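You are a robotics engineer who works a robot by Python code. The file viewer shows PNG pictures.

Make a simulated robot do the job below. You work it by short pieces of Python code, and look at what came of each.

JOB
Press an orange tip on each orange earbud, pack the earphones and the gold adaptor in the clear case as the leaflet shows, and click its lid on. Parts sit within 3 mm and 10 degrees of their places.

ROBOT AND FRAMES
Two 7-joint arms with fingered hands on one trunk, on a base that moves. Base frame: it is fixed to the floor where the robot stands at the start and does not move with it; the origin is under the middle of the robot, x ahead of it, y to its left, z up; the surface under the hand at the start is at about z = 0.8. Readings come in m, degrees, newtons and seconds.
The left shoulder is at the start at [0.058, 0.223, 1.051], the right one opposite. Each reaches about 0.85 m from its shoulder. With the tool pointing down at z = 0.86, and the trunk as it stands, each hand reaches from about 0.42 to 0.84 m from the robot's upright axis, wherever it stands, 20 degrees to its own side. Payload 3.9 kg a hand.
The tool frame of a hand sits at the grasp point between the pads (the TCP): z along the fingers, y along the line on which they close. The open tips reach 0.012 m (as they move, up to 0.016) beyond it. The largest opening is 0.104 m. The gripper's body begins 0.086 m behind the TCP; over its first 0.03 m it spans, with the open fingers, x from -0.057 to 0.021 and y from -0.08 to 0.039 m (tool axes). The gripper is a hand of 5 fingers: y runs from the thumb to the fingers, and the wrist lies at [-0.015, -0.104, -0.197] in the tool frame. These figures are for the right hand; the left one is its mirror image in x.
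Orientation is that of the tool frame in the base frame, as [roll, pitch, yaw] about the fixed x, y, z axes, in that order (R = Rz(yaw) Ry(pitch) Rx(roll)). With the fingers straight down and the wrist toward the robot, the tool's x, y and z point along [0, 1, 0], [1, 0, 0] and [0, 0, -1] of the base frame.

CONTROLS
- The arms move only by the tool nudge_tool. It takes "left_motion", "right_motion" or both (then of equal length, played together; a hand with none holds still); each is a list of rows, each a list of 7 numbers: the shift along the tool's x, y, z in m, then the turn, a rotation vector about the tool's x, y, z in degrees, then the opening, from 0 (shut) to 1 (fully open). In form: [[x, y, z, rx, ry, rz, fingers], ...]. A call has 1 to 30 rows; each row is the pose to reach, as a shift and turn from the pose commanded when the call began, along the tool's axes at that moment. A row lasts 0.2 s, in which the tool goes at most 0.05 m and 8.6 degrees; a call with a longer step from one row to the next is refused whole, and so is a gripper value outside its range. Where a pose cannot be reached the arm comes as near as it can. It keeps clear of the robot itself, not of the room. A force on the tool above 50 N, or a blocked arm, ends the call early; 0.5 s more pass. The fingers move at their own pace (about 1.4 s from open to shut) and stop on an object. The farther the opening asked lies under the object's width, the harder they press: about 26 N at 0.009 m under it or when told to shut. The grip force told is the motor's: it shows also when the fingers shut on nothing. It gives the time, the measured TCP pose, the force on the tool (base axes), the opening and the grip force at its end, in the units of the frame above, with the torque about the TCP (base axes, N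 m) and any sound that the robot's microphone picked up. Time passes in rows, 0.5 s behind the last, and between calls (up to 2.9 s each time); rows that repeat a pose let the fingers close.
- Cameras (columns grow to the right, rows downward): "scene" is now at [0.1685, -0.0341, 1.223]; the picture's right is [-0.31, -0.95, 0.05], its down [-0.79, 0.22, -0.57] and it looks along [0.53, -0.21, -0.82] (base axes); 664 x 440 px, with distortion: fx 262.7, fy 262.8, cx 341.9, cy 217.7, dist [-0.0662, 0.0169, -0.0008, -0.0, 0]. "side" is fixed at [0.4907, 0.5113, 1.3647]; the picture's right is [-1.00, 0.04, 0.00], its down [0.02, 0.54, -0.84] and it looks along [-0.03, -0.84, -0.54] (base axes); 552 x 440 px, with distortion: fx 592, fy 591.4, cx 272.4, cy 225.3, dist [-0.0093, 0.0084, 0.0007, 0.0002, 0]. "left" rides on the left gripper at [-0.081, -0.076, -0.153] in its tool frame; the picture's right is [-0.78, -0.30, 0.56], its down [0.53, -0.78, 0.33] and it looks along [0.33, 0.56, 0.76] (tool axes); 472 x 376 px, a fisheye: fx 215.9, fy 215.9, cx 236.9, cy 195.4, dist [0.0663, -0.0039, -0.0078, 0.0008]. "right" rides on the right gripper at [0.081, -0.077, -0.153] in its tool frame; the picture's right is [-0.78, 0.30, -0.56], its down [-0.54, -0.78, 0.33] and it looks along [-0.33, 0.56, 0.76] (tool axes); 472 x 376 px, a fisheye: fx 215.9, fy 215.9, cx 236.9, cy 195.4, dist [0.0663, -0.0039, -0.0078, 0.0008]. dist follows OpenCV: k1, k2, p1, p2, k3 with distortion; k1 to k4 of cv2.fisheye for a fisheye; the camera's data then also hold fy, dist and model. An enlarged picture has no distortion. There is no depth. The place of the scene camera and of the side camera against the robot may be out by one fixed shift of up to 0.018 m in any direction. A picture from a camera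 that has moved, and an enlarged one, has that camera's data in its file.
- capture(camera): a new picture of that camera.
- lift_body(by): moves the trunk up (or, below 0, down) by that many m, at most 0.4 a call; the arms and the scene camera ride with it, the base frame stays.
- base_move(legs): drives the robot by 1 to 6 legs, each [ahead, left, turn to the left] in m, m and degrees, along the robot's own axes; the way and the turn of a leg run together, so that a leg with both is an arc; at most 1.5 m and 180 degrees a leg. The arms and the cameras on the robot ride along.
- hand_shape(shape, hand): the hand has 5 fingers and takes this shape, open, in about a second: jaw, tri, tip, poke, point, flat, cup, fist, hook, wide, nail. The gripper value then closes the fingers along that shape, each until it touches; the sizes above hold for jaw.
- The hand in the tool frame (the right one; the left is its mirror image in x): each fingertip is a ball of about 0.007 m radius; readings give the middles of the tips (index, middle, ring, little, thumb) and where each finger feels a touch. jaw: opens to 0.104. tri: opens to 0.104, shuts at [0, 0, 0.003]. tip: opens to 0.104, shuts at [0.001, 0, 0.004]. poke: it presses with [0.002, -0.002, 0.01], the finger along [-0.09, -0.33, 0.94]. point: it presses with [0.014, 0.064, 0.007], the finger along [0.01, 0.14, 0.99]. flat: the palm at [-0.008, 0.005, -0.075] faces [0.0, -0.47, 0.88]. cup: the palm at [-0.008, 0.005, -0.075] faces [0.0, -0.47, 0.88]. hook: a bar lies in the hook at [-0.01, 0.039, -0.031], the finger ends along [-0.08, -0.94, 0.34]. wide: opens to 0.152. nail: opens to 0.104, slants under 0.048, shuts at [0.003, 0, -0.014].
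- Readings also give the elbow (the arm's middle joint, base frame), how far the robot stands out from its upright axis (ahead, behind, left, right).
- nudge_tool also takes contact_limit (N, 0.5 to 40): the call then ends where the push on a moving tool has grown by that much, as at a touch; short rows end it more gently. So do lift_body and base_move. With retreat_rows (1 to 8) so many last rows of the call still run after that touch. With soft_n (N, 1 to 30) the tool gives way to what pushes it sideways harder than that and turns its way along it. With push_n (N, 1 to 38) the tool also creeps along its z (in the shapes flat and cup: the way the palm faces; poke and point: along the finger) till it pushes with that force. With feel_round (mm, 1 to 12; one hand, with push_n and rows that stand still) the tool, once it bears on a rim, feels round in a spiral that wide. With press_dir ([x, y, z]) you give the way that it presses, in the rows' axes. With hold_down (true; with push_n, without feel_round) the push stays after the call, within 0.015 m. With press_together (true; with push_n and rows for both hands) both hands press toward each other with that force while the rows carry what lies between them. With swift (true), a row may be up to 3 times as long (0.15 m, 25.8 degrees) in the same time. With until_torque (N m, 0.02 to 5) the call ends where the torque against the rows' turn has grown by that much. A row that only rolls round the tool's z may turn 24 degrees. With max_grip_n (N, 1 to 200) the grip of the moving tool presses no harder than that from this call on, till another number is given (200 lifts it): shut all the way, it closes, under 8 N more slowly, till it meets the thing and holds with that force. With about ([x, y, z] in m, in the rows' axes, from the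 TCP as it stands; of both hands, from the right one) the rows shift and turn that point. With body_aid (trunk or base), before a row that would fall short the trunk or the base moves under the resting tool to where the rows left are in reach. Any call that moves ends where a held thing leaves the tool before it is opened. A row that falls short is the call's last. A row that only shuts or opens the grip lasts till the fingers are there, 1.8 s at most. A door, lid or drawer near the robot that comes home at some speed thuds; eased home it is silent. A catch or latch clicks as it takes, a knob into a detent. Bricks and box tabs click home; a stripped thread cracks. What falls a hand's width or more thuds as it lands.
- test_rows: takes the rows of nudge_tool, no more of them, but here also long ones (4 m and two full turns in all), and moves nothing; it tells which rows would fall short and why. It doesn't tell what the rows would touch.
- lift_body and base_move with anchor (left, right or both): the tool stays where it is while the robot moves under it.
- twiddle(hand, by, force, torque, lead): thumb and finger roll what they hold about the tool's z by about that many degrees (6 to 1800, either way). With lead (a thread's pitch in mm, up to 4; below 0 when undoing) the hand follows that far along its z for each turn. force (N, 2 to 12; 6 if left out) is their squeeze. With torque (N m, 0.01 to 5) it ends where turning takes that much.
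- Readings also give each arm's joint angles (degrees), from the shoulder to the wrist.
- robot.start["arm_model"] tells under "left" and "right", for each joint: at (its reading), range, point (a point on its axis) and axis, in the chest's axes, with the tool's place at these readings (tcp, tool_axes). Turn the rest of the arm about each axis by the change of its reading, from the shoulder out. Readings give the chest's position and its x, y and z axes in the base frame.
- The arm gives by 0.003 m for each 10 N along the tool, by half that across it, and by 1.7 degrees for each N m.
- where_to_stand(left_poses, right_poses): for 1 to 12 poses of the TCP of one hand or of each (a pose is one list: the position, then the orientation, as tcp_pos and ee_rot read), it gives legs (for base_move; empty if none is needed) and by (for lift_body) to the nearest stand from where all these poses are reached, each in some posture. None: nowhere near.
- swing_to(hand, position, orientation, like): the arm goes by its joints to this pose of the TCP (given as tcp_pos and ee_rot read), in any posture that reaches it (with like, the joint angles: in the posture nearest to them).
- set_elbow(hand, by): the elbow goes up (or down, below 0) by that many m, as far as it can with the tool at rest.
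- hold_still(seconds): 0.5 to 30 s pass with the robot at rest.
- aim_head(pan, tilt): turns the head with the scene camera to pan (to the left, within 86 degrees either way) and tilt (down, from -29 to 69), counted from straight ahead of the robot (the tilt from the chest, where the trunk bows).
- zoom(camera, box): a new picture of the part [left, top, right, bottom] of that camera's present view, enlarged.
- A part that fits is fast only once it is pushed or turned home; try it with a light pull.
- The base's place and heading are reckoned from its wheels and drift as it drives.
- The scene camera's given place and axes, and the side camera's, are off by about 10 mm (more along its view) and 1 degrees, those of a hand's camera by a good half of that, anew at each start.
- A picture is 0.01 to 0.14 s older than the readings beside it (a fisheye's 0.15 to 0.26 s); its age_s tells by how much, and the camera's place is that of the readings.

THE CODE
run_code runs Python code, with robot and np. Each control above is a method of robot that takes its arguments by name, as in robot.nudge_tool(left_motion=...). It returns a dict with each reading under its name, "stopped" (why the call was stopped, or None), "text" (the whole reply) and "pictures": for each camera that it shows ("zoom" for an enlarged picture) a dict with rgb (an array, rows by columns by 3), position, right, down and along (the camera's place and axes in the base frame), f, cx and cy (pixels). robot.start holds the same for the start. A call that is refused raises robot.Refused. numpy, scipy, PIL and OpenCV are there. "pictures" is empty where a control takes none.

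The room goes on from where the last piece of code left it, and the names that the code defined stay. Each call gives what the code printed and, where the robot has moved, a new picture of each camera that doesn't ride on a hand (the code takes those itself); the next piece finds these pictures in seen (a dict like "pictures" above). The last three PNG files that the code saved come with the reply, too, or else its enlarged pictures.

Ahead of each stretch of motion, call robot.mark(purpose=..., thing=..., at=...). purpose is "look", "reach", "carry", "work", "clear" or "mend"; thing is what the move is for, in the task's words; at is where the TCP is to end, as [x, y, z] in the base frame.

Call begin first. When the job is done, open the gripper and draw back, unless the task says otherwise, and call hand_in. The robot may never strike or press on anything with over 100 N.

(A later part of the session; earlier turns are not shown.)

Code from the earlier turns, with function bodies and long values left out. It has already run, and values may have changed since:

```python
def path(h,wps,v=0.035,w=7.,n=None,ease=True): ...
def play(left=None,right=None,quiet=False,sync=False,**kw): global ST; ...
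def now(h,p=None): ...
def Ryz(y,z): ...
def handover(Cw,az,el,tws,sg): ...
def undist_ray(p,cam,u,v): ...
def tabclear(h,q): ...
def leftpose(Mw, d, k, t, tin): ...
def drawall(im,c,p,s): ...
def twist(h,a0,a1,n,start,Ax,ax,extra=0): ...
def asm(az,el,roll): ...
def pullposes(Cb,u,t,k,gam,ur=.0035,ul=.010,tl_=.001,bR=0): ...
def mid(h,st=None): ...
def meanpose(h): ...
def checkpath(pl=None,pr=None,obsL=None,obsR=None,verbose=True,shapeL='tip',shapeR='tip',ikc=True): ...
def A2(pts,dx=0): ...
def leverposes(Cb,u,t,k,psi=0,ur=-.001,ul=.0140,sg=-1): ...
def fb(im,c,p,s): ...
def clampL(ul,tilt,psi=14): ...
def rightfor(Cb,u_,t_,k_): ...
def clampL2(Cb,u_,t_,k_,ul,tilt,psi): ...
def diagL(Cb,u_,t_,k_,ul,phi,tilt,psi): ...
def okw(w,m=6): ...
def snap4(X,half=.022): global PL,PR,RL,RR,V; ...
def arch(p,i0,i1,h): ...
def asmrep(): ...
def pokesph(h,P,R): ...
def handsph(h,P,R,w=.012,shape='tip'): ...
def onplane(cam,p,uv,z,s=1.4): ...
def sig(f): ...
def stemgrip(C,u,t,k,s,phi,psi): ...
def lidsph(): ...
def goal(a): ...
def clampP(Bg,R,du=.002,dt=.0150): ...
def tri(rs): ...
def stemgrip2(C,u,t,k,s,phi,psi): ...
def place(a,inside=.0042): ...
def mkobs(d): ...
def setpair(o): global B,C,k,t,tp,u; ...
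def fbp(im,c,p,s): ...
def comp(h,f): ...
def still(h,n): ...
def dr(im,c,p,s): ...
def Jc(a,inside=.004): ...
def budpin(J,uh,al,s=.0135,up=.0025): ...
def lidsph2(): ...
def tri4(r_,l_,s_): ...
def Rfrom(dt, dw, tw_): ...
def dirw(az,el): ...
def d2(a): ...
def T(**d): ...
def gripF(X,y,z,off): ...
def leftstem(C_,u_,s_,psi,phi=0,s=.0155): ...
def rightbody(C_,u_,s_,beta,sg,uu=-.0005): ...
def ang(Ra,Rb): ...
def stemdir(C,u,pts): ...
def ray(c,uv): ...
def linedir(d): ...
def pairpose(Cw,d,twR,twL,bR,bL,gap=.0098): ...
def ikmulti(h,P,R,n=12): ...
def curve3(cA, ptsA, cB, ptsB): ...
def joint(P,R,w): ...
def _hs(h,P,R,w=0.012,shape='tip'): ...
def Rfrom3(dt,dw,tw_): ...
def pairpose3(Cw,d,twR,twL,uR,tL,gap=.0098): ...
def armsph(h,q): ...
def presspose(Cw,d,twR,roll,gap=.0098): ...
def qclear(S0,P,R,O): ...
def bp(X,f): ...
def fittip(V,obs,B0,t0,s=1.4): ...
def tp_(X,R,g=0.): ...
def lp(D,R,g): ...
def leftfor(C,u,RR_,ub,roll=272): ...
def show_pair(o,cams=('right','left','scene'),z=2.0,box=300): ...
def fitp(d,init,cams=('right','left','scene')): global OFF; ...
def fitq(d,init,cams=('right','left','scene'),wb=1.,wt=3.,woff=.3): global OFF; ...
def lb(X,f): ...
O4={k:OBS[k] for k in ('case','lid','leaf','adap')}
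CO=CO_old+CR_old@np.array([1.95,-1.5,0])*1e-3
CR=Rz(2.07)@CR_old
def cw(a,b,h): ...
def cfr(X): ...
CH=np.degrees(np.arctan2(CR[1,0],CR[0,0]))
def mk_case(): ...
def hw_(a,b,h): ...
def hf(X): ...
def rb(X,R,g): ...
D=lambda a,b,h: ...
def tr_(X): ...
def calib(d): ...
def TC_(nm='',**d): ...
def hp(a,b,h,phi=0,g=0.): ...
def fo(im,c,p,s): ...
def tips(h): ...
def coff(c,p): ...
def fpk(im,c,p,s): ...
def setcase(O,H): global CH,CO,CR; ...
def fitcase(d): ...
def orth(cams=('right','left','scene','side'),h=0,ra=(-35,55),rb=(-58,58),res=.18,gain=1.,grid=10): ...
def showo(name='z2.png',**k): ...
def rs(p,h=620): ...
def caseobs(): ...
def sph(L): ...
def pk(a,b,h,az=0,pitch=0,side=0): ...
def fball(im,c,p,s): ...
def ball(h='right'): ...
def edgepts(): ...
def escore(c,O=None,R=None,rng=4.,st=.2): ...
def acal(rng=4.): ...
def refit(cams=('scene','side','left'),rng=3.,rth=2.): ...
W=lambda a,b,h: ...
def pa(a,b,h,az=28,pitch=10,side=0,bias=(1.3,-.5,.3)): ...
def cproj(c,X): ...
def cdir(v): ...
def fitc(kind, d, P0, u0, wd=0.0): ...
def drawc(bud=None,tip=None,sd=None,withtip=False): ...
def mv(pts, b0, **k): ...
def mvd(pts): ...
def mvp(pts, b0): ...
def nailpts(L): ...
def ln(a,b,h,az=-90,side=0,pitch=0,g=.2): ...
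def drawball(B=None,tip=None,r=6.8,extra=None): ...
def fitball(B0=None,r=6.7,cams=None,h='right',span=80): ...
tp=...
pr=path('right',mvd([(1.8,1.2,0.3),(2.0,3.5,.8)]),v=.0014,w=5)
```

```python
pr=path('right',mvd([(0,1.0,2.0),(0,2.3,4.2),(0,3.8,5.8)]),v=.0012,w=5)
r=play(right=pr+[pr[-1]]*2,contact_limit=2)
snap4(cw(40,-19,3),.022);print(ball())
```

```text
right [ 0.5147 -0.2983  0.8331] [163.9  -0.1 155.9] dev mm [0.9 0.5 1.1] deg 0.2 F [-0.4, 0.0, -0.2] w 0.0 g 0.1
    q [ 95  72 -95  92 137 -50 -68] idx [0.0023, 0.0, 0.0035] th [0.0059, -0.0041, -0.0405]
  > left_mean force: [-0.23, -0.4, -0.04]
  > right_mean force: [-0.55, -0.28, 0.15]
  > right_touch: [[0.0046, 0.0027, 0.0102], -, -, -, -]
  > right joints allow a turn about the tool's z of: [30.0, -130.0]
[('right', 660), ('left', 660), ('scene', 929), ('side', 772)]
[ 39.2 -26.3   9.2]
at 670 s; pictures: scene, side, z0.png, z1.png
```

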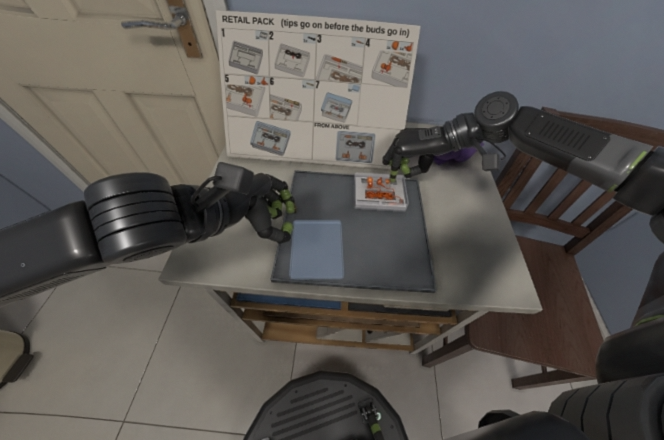

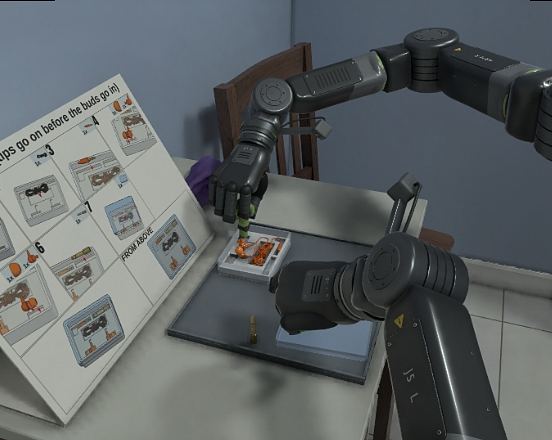

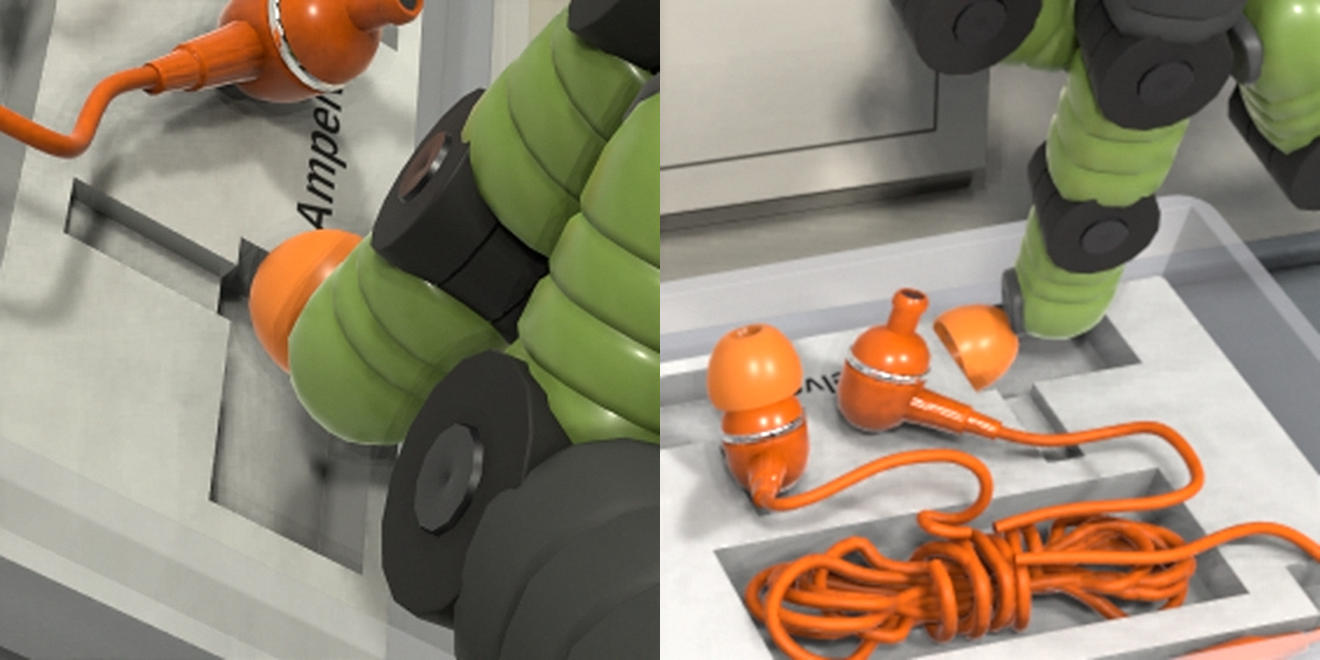

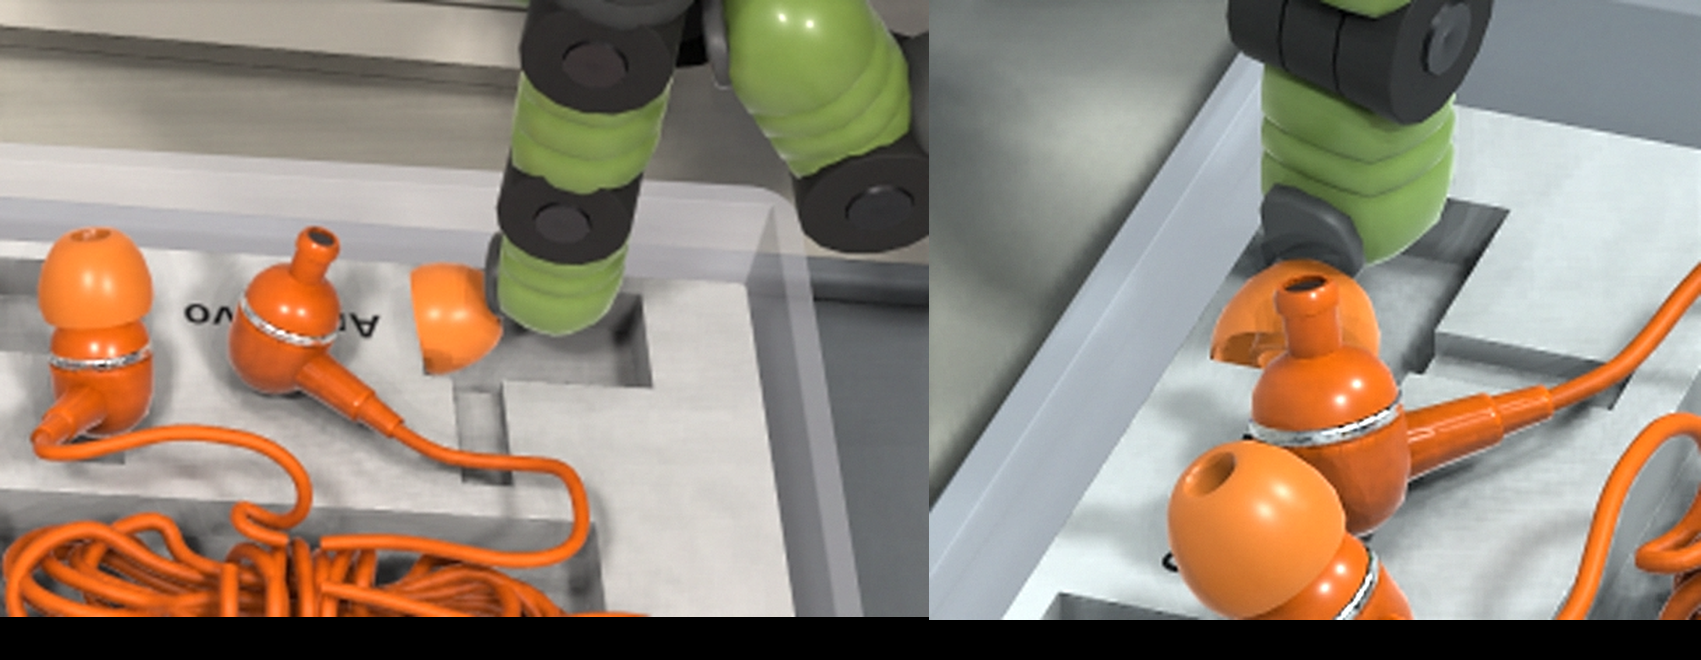

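```python
refit()
tp=fitc('tip',{'scene':{'sil':[(411,275),(415,315),(424,372),(440,264),(465,268),(500,330),(488,352),(460,367)]},
'left':{'sil':[(933,322),(950,311),(975,305),(1000,311),(1018,345),(1008,368),(980,389),(952,350)]},
'side':{'sil':[(1210,357),(1220,320),(1245,285),(1285,261),(1335,265),(1365,295),(1380,335)]}},(41,-15.5,0),(0,-.92,.38))
snap4(cw(40,-21,3),.013)
P,R=now('right');print('touch',cfr(P+R@np.array([.0046,.0027,.0102])))
```

```text
case moved [-0.12  0.09  0.01] score 86 CH -19.7
offsets right [ 0. -3.] (15) | left [-0.2  0.6] (48) | scene [-1.  0.] (27) | side [0.2 0.2] (9)
tip [ 41.7 -15.7  -0.6] [-0.09  -0.92   0.382] rms 2.65
[('right', 660), ('left', 660), ('scene', 929), ('side', 772)]
touch [ 36.2 -21.5   3. ]
at 670 s; pictures: z0.png, z1.png
```

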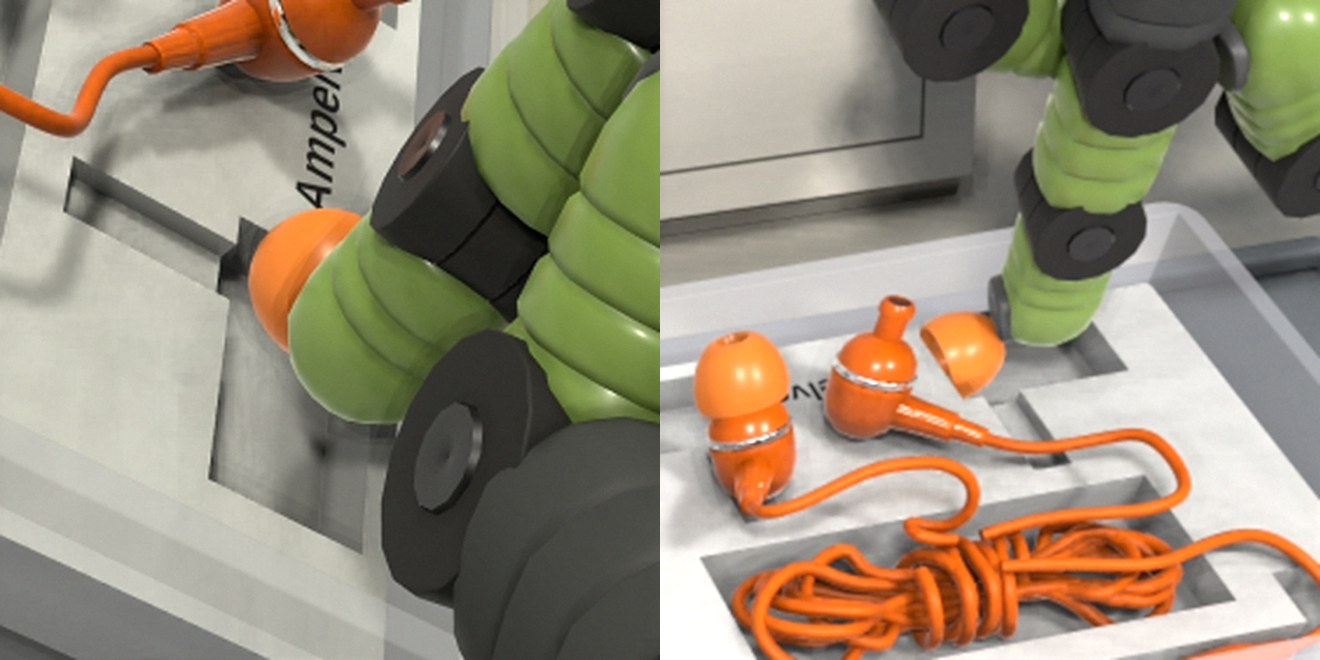

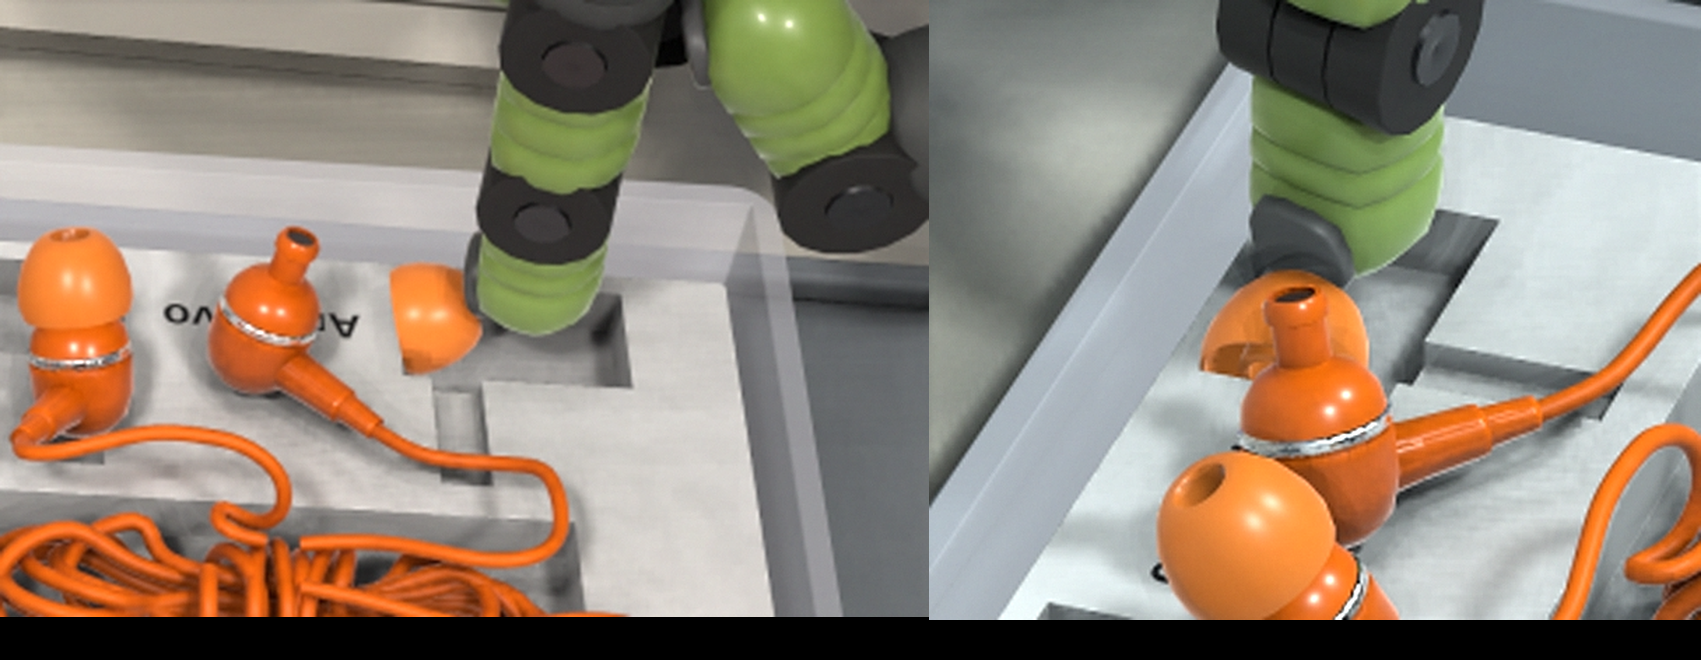

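```python
pts=[pk(38.8,-30,9.5,86,16),pk(38.5,-33,10.5,60,14),pk(38.2,-33.3,9.5,30,12),pk(38.2,-33.3,8.3,14,12)]
pr=path('right',pts,v=.005,w=7.2)
checkpath(None,pr,None,dict(O4),shapeL='nail',shapeR='poke')
r=play(right=pr+[pr[-1]]*2)
snap4(cw(40,-24,3),.022);refit();Bs=fitball();drawball(Bs,r=6.6)
```

```text
13 rows {'r-case': (3.5, 12), 'r-lid': (136.1, 12), 'r-leaf': (25.5, 0), 'r-adap': (174.9, 12), 'r-low': (13.1, 12), 'r-ikerr': (-0.0, 12), 'r-margin': (18.0, 12), 'r-tab': (110.0, 11), 'hands': (135.3, 12)} {'left': [82, 33, -74, 126, 51, -64, 90], 'right': [50, 68, -43, 126, 35, -72, 59]}
right [ 0.5072 -0.3054  0.832 ] [168.    0.1  84.3] dev mm [-0.7 -0.6  0.6] deg 0.1 F [1.1, 0.2, 0.1] w 0.0 g 0.0
    q [ 102   74 -102  127   37  -62   75] idx [0.0014, 0.0006, 0.003] th [0.0059, -0.0041, -0.0405]
  > left_mean force: [-0.16, 0.0, 0.27]
  > right_mean force: [-0.19, -0.32, -0.18]
  > right joints allow a turn about the tool's z of: [110.0, -220.0]
[('right', 660), ('left', 660), ('scene', 929), ('side', 772)]
case moved [-0.05 -0.06  0.22] score 76 CH -19.4
offsets right [ 0.6 -0.2] (13) | left [0.  0.8] (42) | scene [-1.6  0. ] (22) | side [0.2 0.4] (9)
ball seen [ 40.3 -35.6   8.7] r 6.7 kin [ 37.3 -35.   10.2] n {'right': 7, 'left': 7, 'scene': 6, 'side': 10} rms 0.44
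[('right', 660), ('left', 660), ('scene', 929), ('side', 772)]
at 674 s; pictures: scene, side, z0.png, z1.png
```

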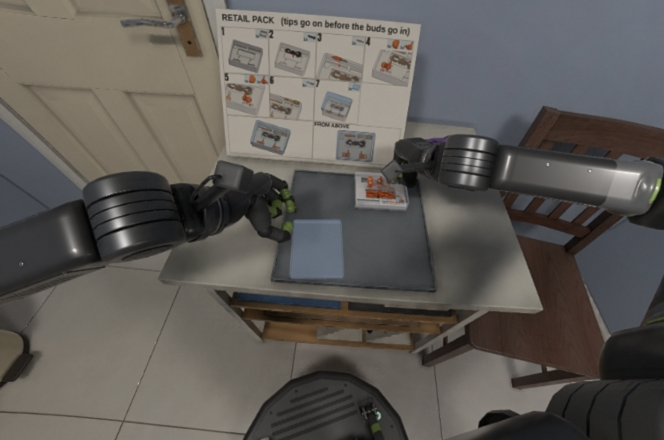

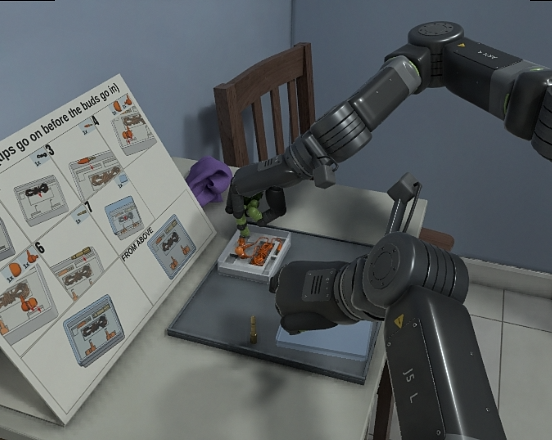

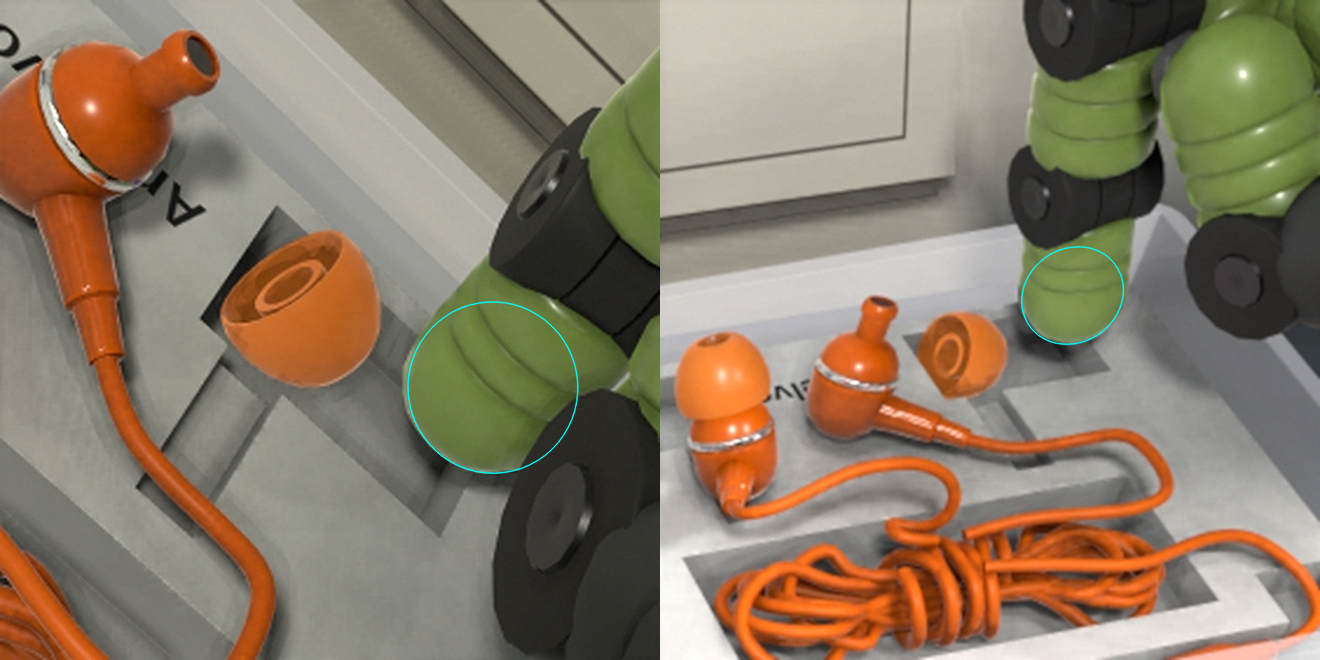

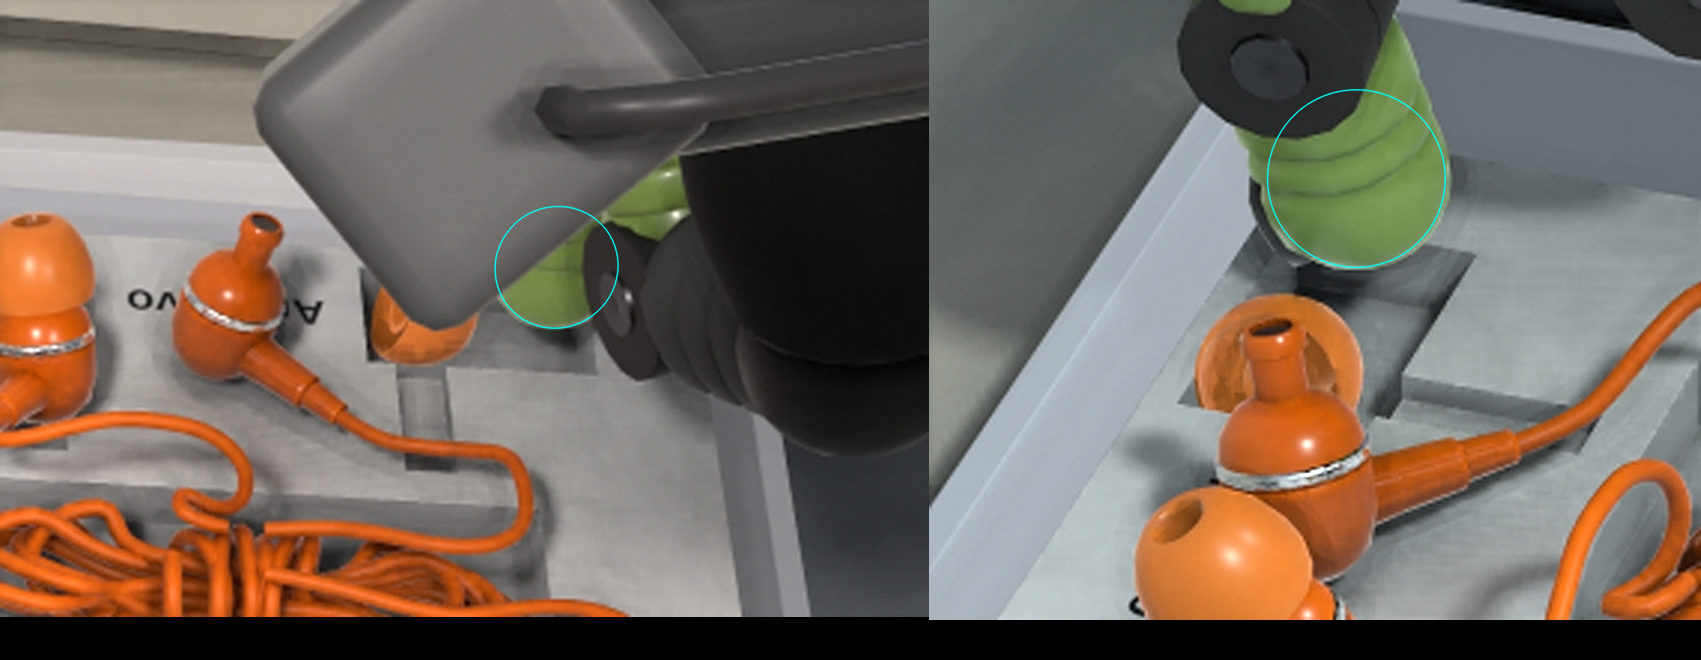

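```python
b0=np.array([40.3,-35.6,8.7])
pr=path('right',mv([(39.9,-34.6,6),(39.9,-33.6,3.6),(39.9,-31.5,3.2),(39.9,-30,3.6)],b0),v=.0018,w=5)
r=play(right=pr+[pr[-1]]*2,contact_limit=1.5)
snap4(cw(40,-21,3),.022);Bs=fitball(ball()+np.array([2.5,-1,-1]));drawball(Bs,r=6.6)
```

```text
right [ 0.5074 -0.3006  0.8269] [168.1   0.2  84.4] dev mm [-2.  -1.2  0.6] deg 0.2 F [-0.6, 0.2, -0.8] w 0.0 g 0.2
    q [ 102   73 -104  126   35  -61   77] idx [0.0025, 0.0045, 0.0036] th [0.0059, -0.0041, -0.0405]
  > left_mean force: [0.1, 0.11, 0.16]
  > right_mean force: [-0.16, -0.44, 0.08]
  > right joints allow a turn about the tool's z of: [110.0, -220.0]
[('right', 660), ('left', 660), ('scene', 929), ('side', 772)]
ball seen [ 36.6 -29.2   3.8] r 4.9 kin [ 38.1 -29.9   5.6] n {'right': 3, 'left': 11, 'scene': 13, 'side': 8} rms 1.04
[('right', 660), ('left', 660), ('scene', 929), ('side', 772)]
at 676 s; pictures: scene, side, z0.png, z1.png
```

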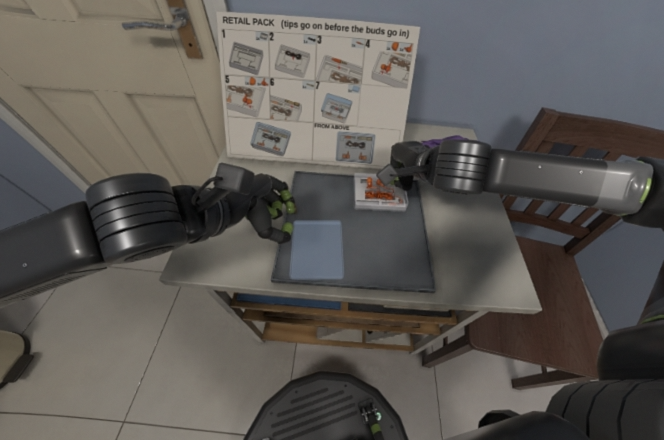

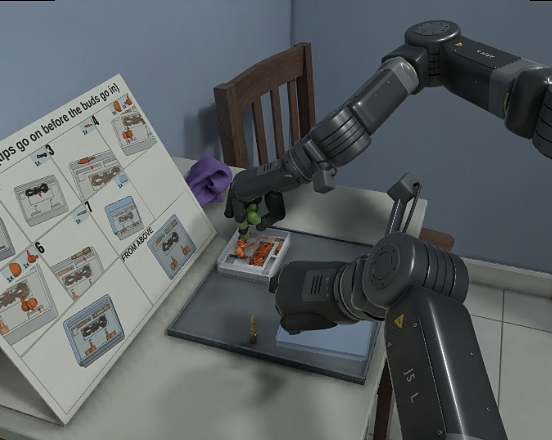

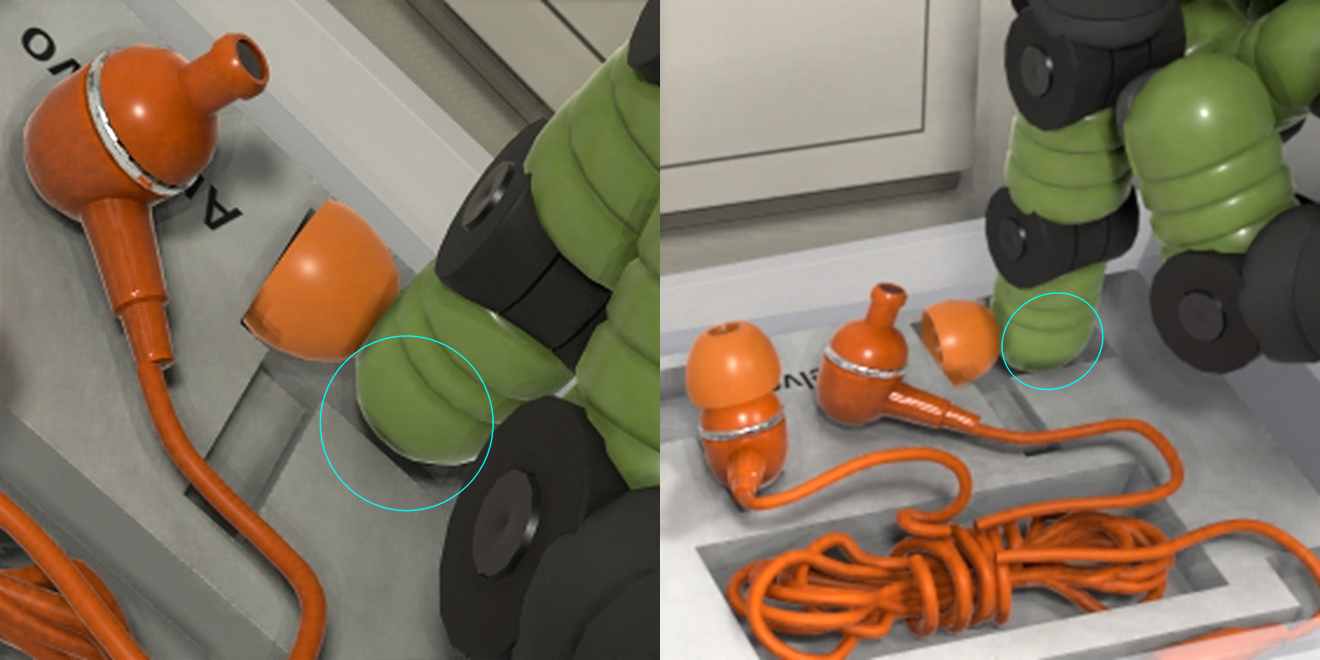

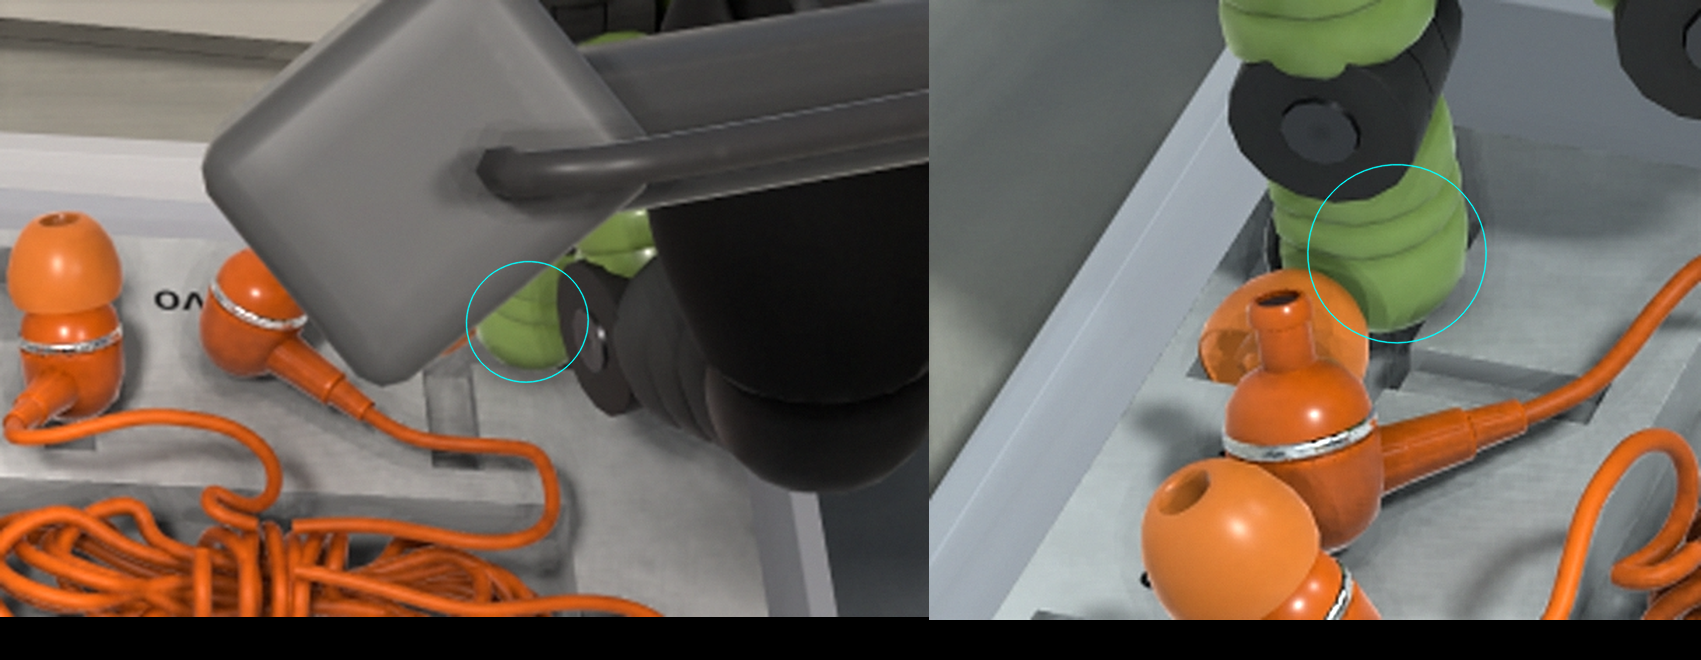

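```python
pr=path('right',mvd([(.5,1.0,2.2),(1.0,2.1,4.4),(1.2,3.8,6.3)]),v=.0012,w=5)
r=play(right=pr+[pr[-1]]*2,contact_limit=2)
snap4(cw(40,-19,4),.022);print(ball())
```

```text
right [ 0.5122 -0.2964  0.8328] [168.1   0.2  84.4] dev mm [ 0.4 -0.2  0.2] deg 0.2 F [-0.5, -0.2, 0.4] w 0.0 g 0.0
    q [ 102   72 -103  126   37  -62   76] idx [0.0024, -0.0006, 0.0025] th [0.0059, -0.0041, -0.0405]
  > left_mean force: [-0.4, 0.15, 0.21]
  > right_mean force: [-0.35, -0.44, 0.02]
  > right_touch: [[0.0067, 0.0027, 0.01], -, -, -, -]
  > right joints allow a turn about the tool's z of: [110.0, -220.0]
[('right', 660), ('left', 660), ('scene', 929), ('side', 772)]
[ 40.3 -25.3  10.4]
at 678 s; pictures: scene, side, z0.png, z1.png
```

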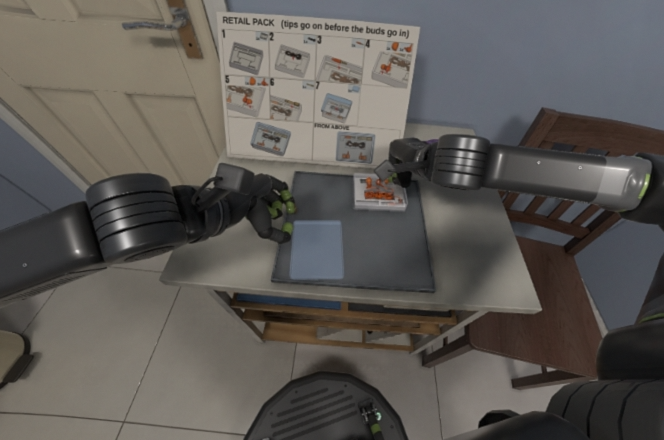

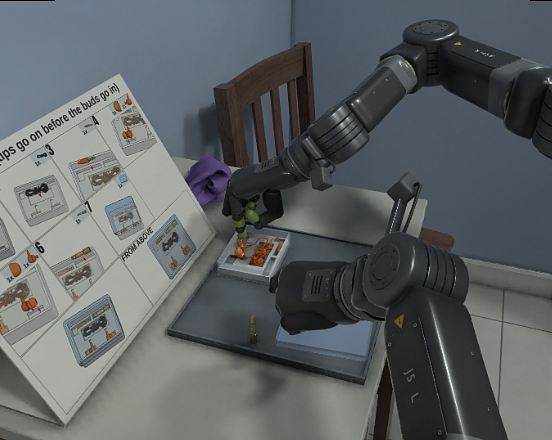

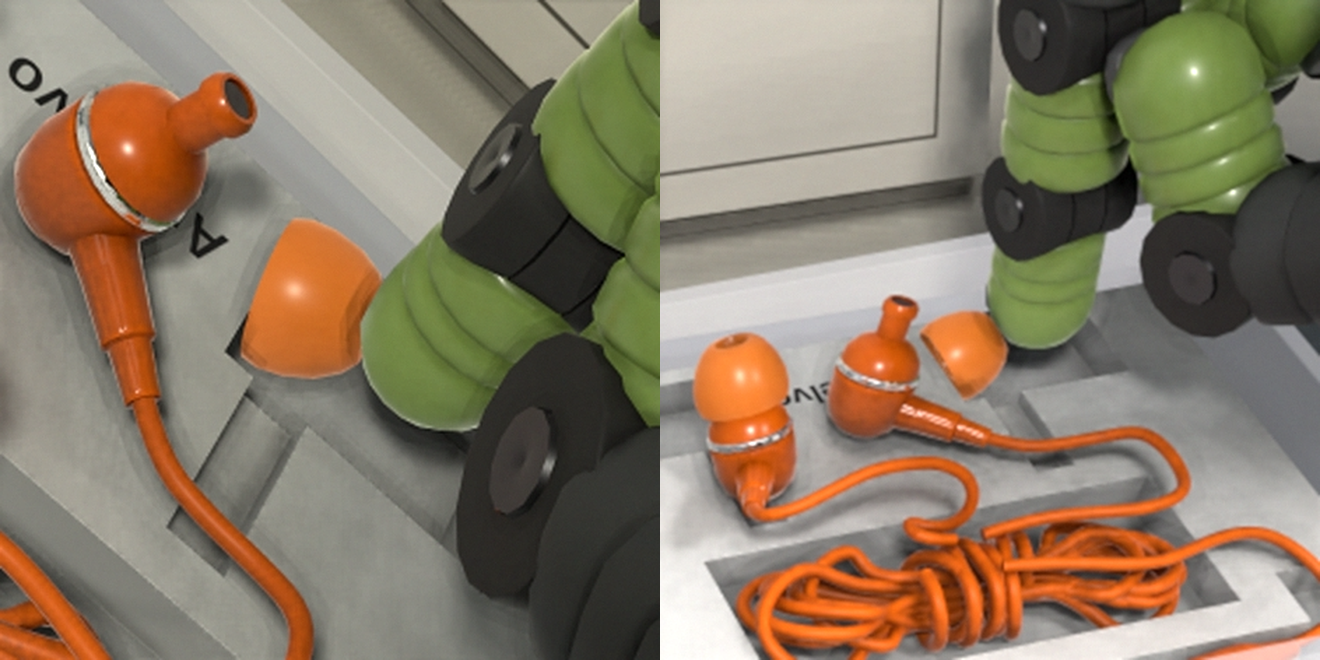

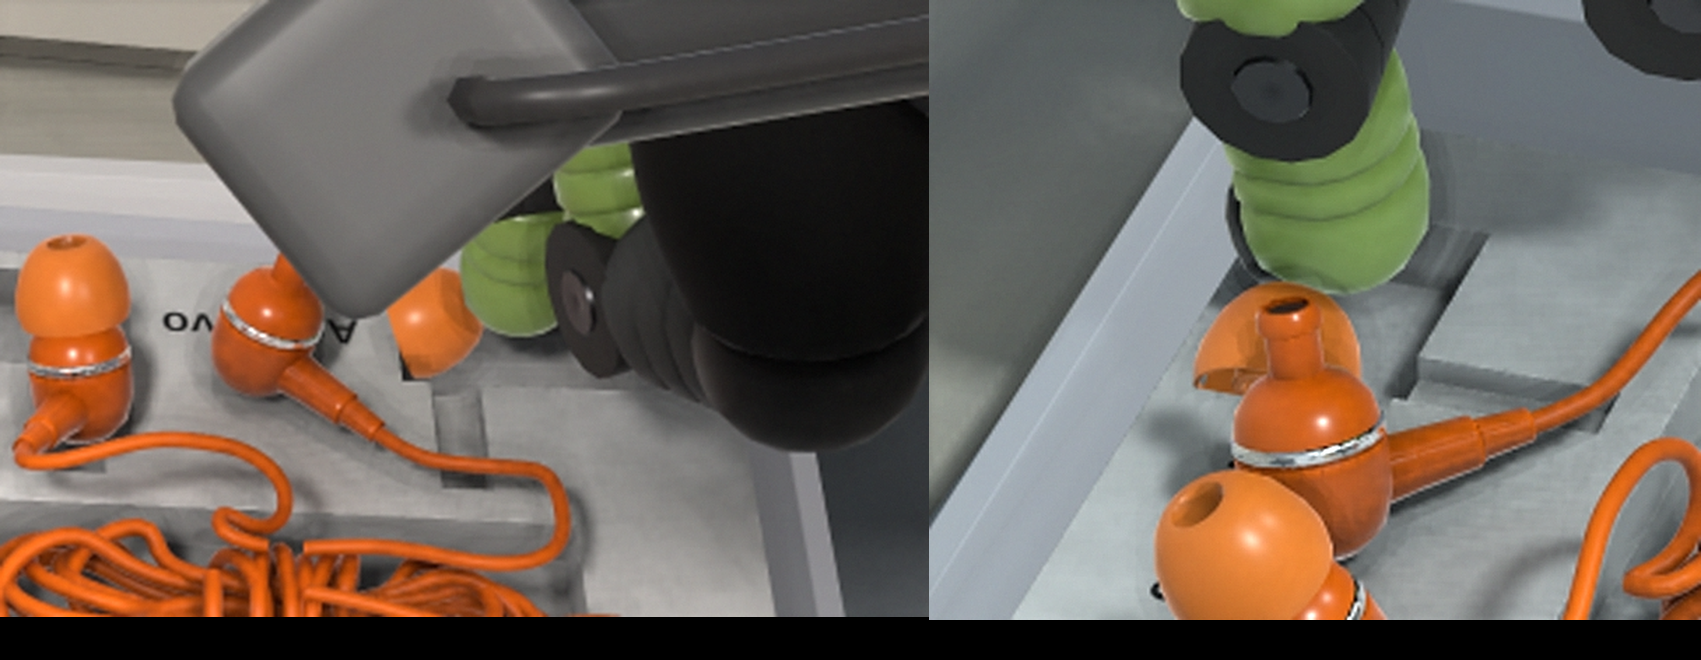

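```python
refit()
tp=fitc('tip',{'right':{'sil':[(240,357),(245,310),(268,260),(292,221),(325,226),(360,250),(378,275),(355,368),(320,379),(275,374)]},'scene':{'sil':[(410,375),(430,378),(460,362),(480,335),(440,268),(393,330)]},
'left':{'sil':[(921,330),(940,316),(965,311),(988,315),(1006,355),(995,380),(973,398),(943,362)]},
'side':{'sil':[(1193,385),(1200,345),(1225,308),(1265,284),(1310,285),(1345,312),(1360,350)]}},(41,-15.5,0),(0,-.82,.57))
Bs=fitball(np.array([41,-28,9.5]));drawball(Bs,tip=tp)
```

```text
case moved [-0.09  1.85  0.89] score 67 CH -18.5
offsets right [ 0.2 -1. ] (8) | left [0.4 0.8] (41) | scene [1. 0.] (20) | side [0.  0.2] (7)
tip [ 42.3 -17.4  -1.4] [-0.057 -0.8    0.597] rms 5.47
ball seen [ 39.8 -27.3  10.2] r 6.7 kin [ 40.  -27.8  10.4] n {'right': 0, 'left': 6, 'scene': 1, 'side': 10} rms 0.21
[('right', 660), ('left', 660), ('scene', 929), ('side', 772)]
at 678 s; pictures: z0.png, z1.png
```

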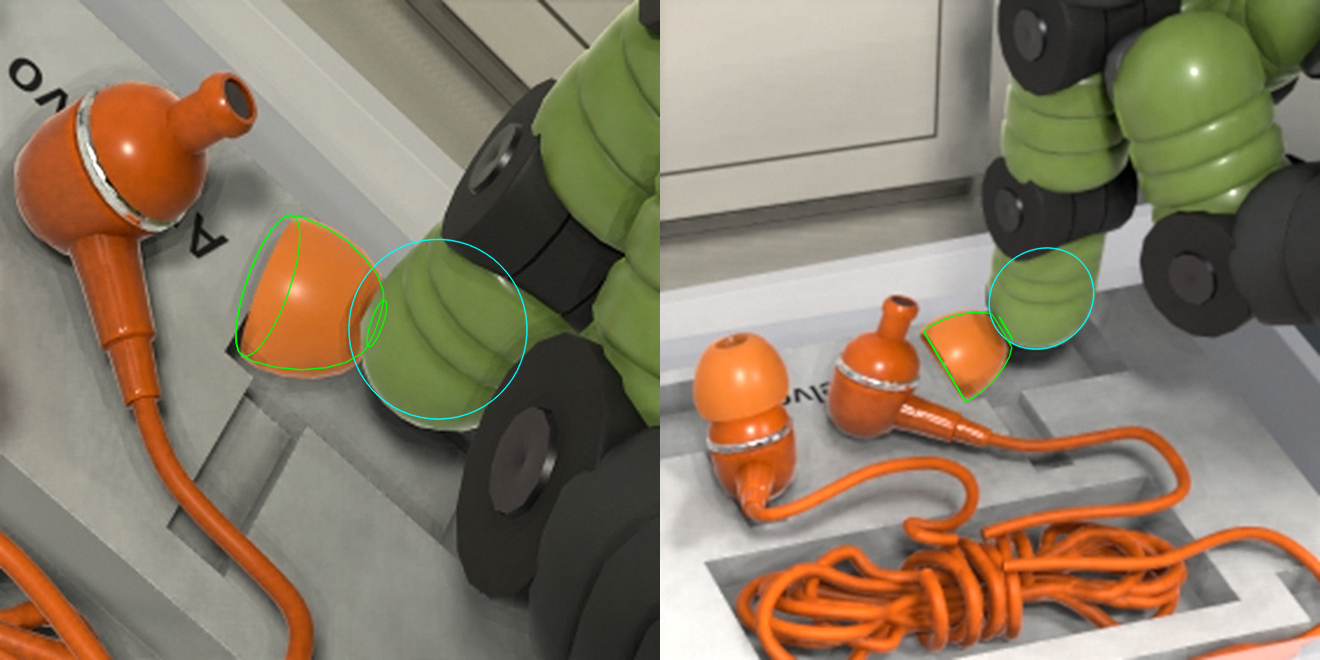

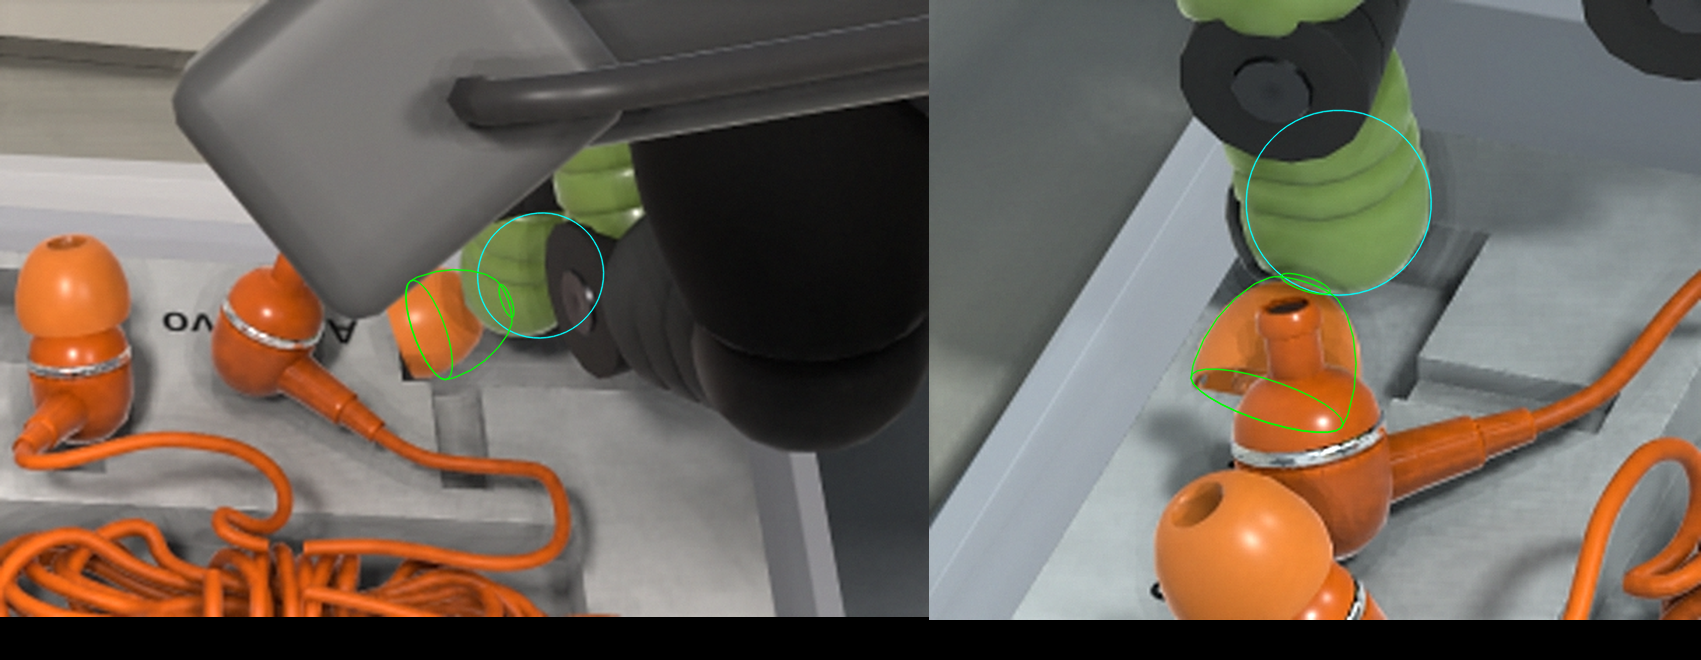

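```python
setcase(CO-CR@np.array([0,.9,0])*1e-3,CH-.4)
pr=path('right',mvd([(-1.3,.8,.4),(-1.7,2.2,2.0),(-1.8,4.0,3.2)]),v=.001,w=5)
r=play(right=pr+[pr[-1]]*2,contact_limit=2)
snap4(cw(40,-18,4),.022);print(ball())
```

```text
right [ 0.5112 -0.2933  0.8362] [168.1   0.2  84.4] dev mm [-0.2 -1.4  0.4] deg 0.2 F [0.9, -0.3, 0.1] w 0.0 g 0.1
    q [ 102   71 -103  126   37  -63   76] idx [0.0014, -0.0005, 0.0034] th [0.0059, -0.0041, -0.0405]
  > left_mean force: [-0.03, 0.29, 0.25]
  > right_mean force: [-0.02, 0.02, 0.12]
  > right joints allow a turn about the tool's z of: [110.0, -220.0]
[('right', 660), ('left', 660), ('scene', 929), ('side', 772)]
[ 37.7 -23.6  14. ]
at 680 s; pictures: scene, side, z0.png, z1.png
```

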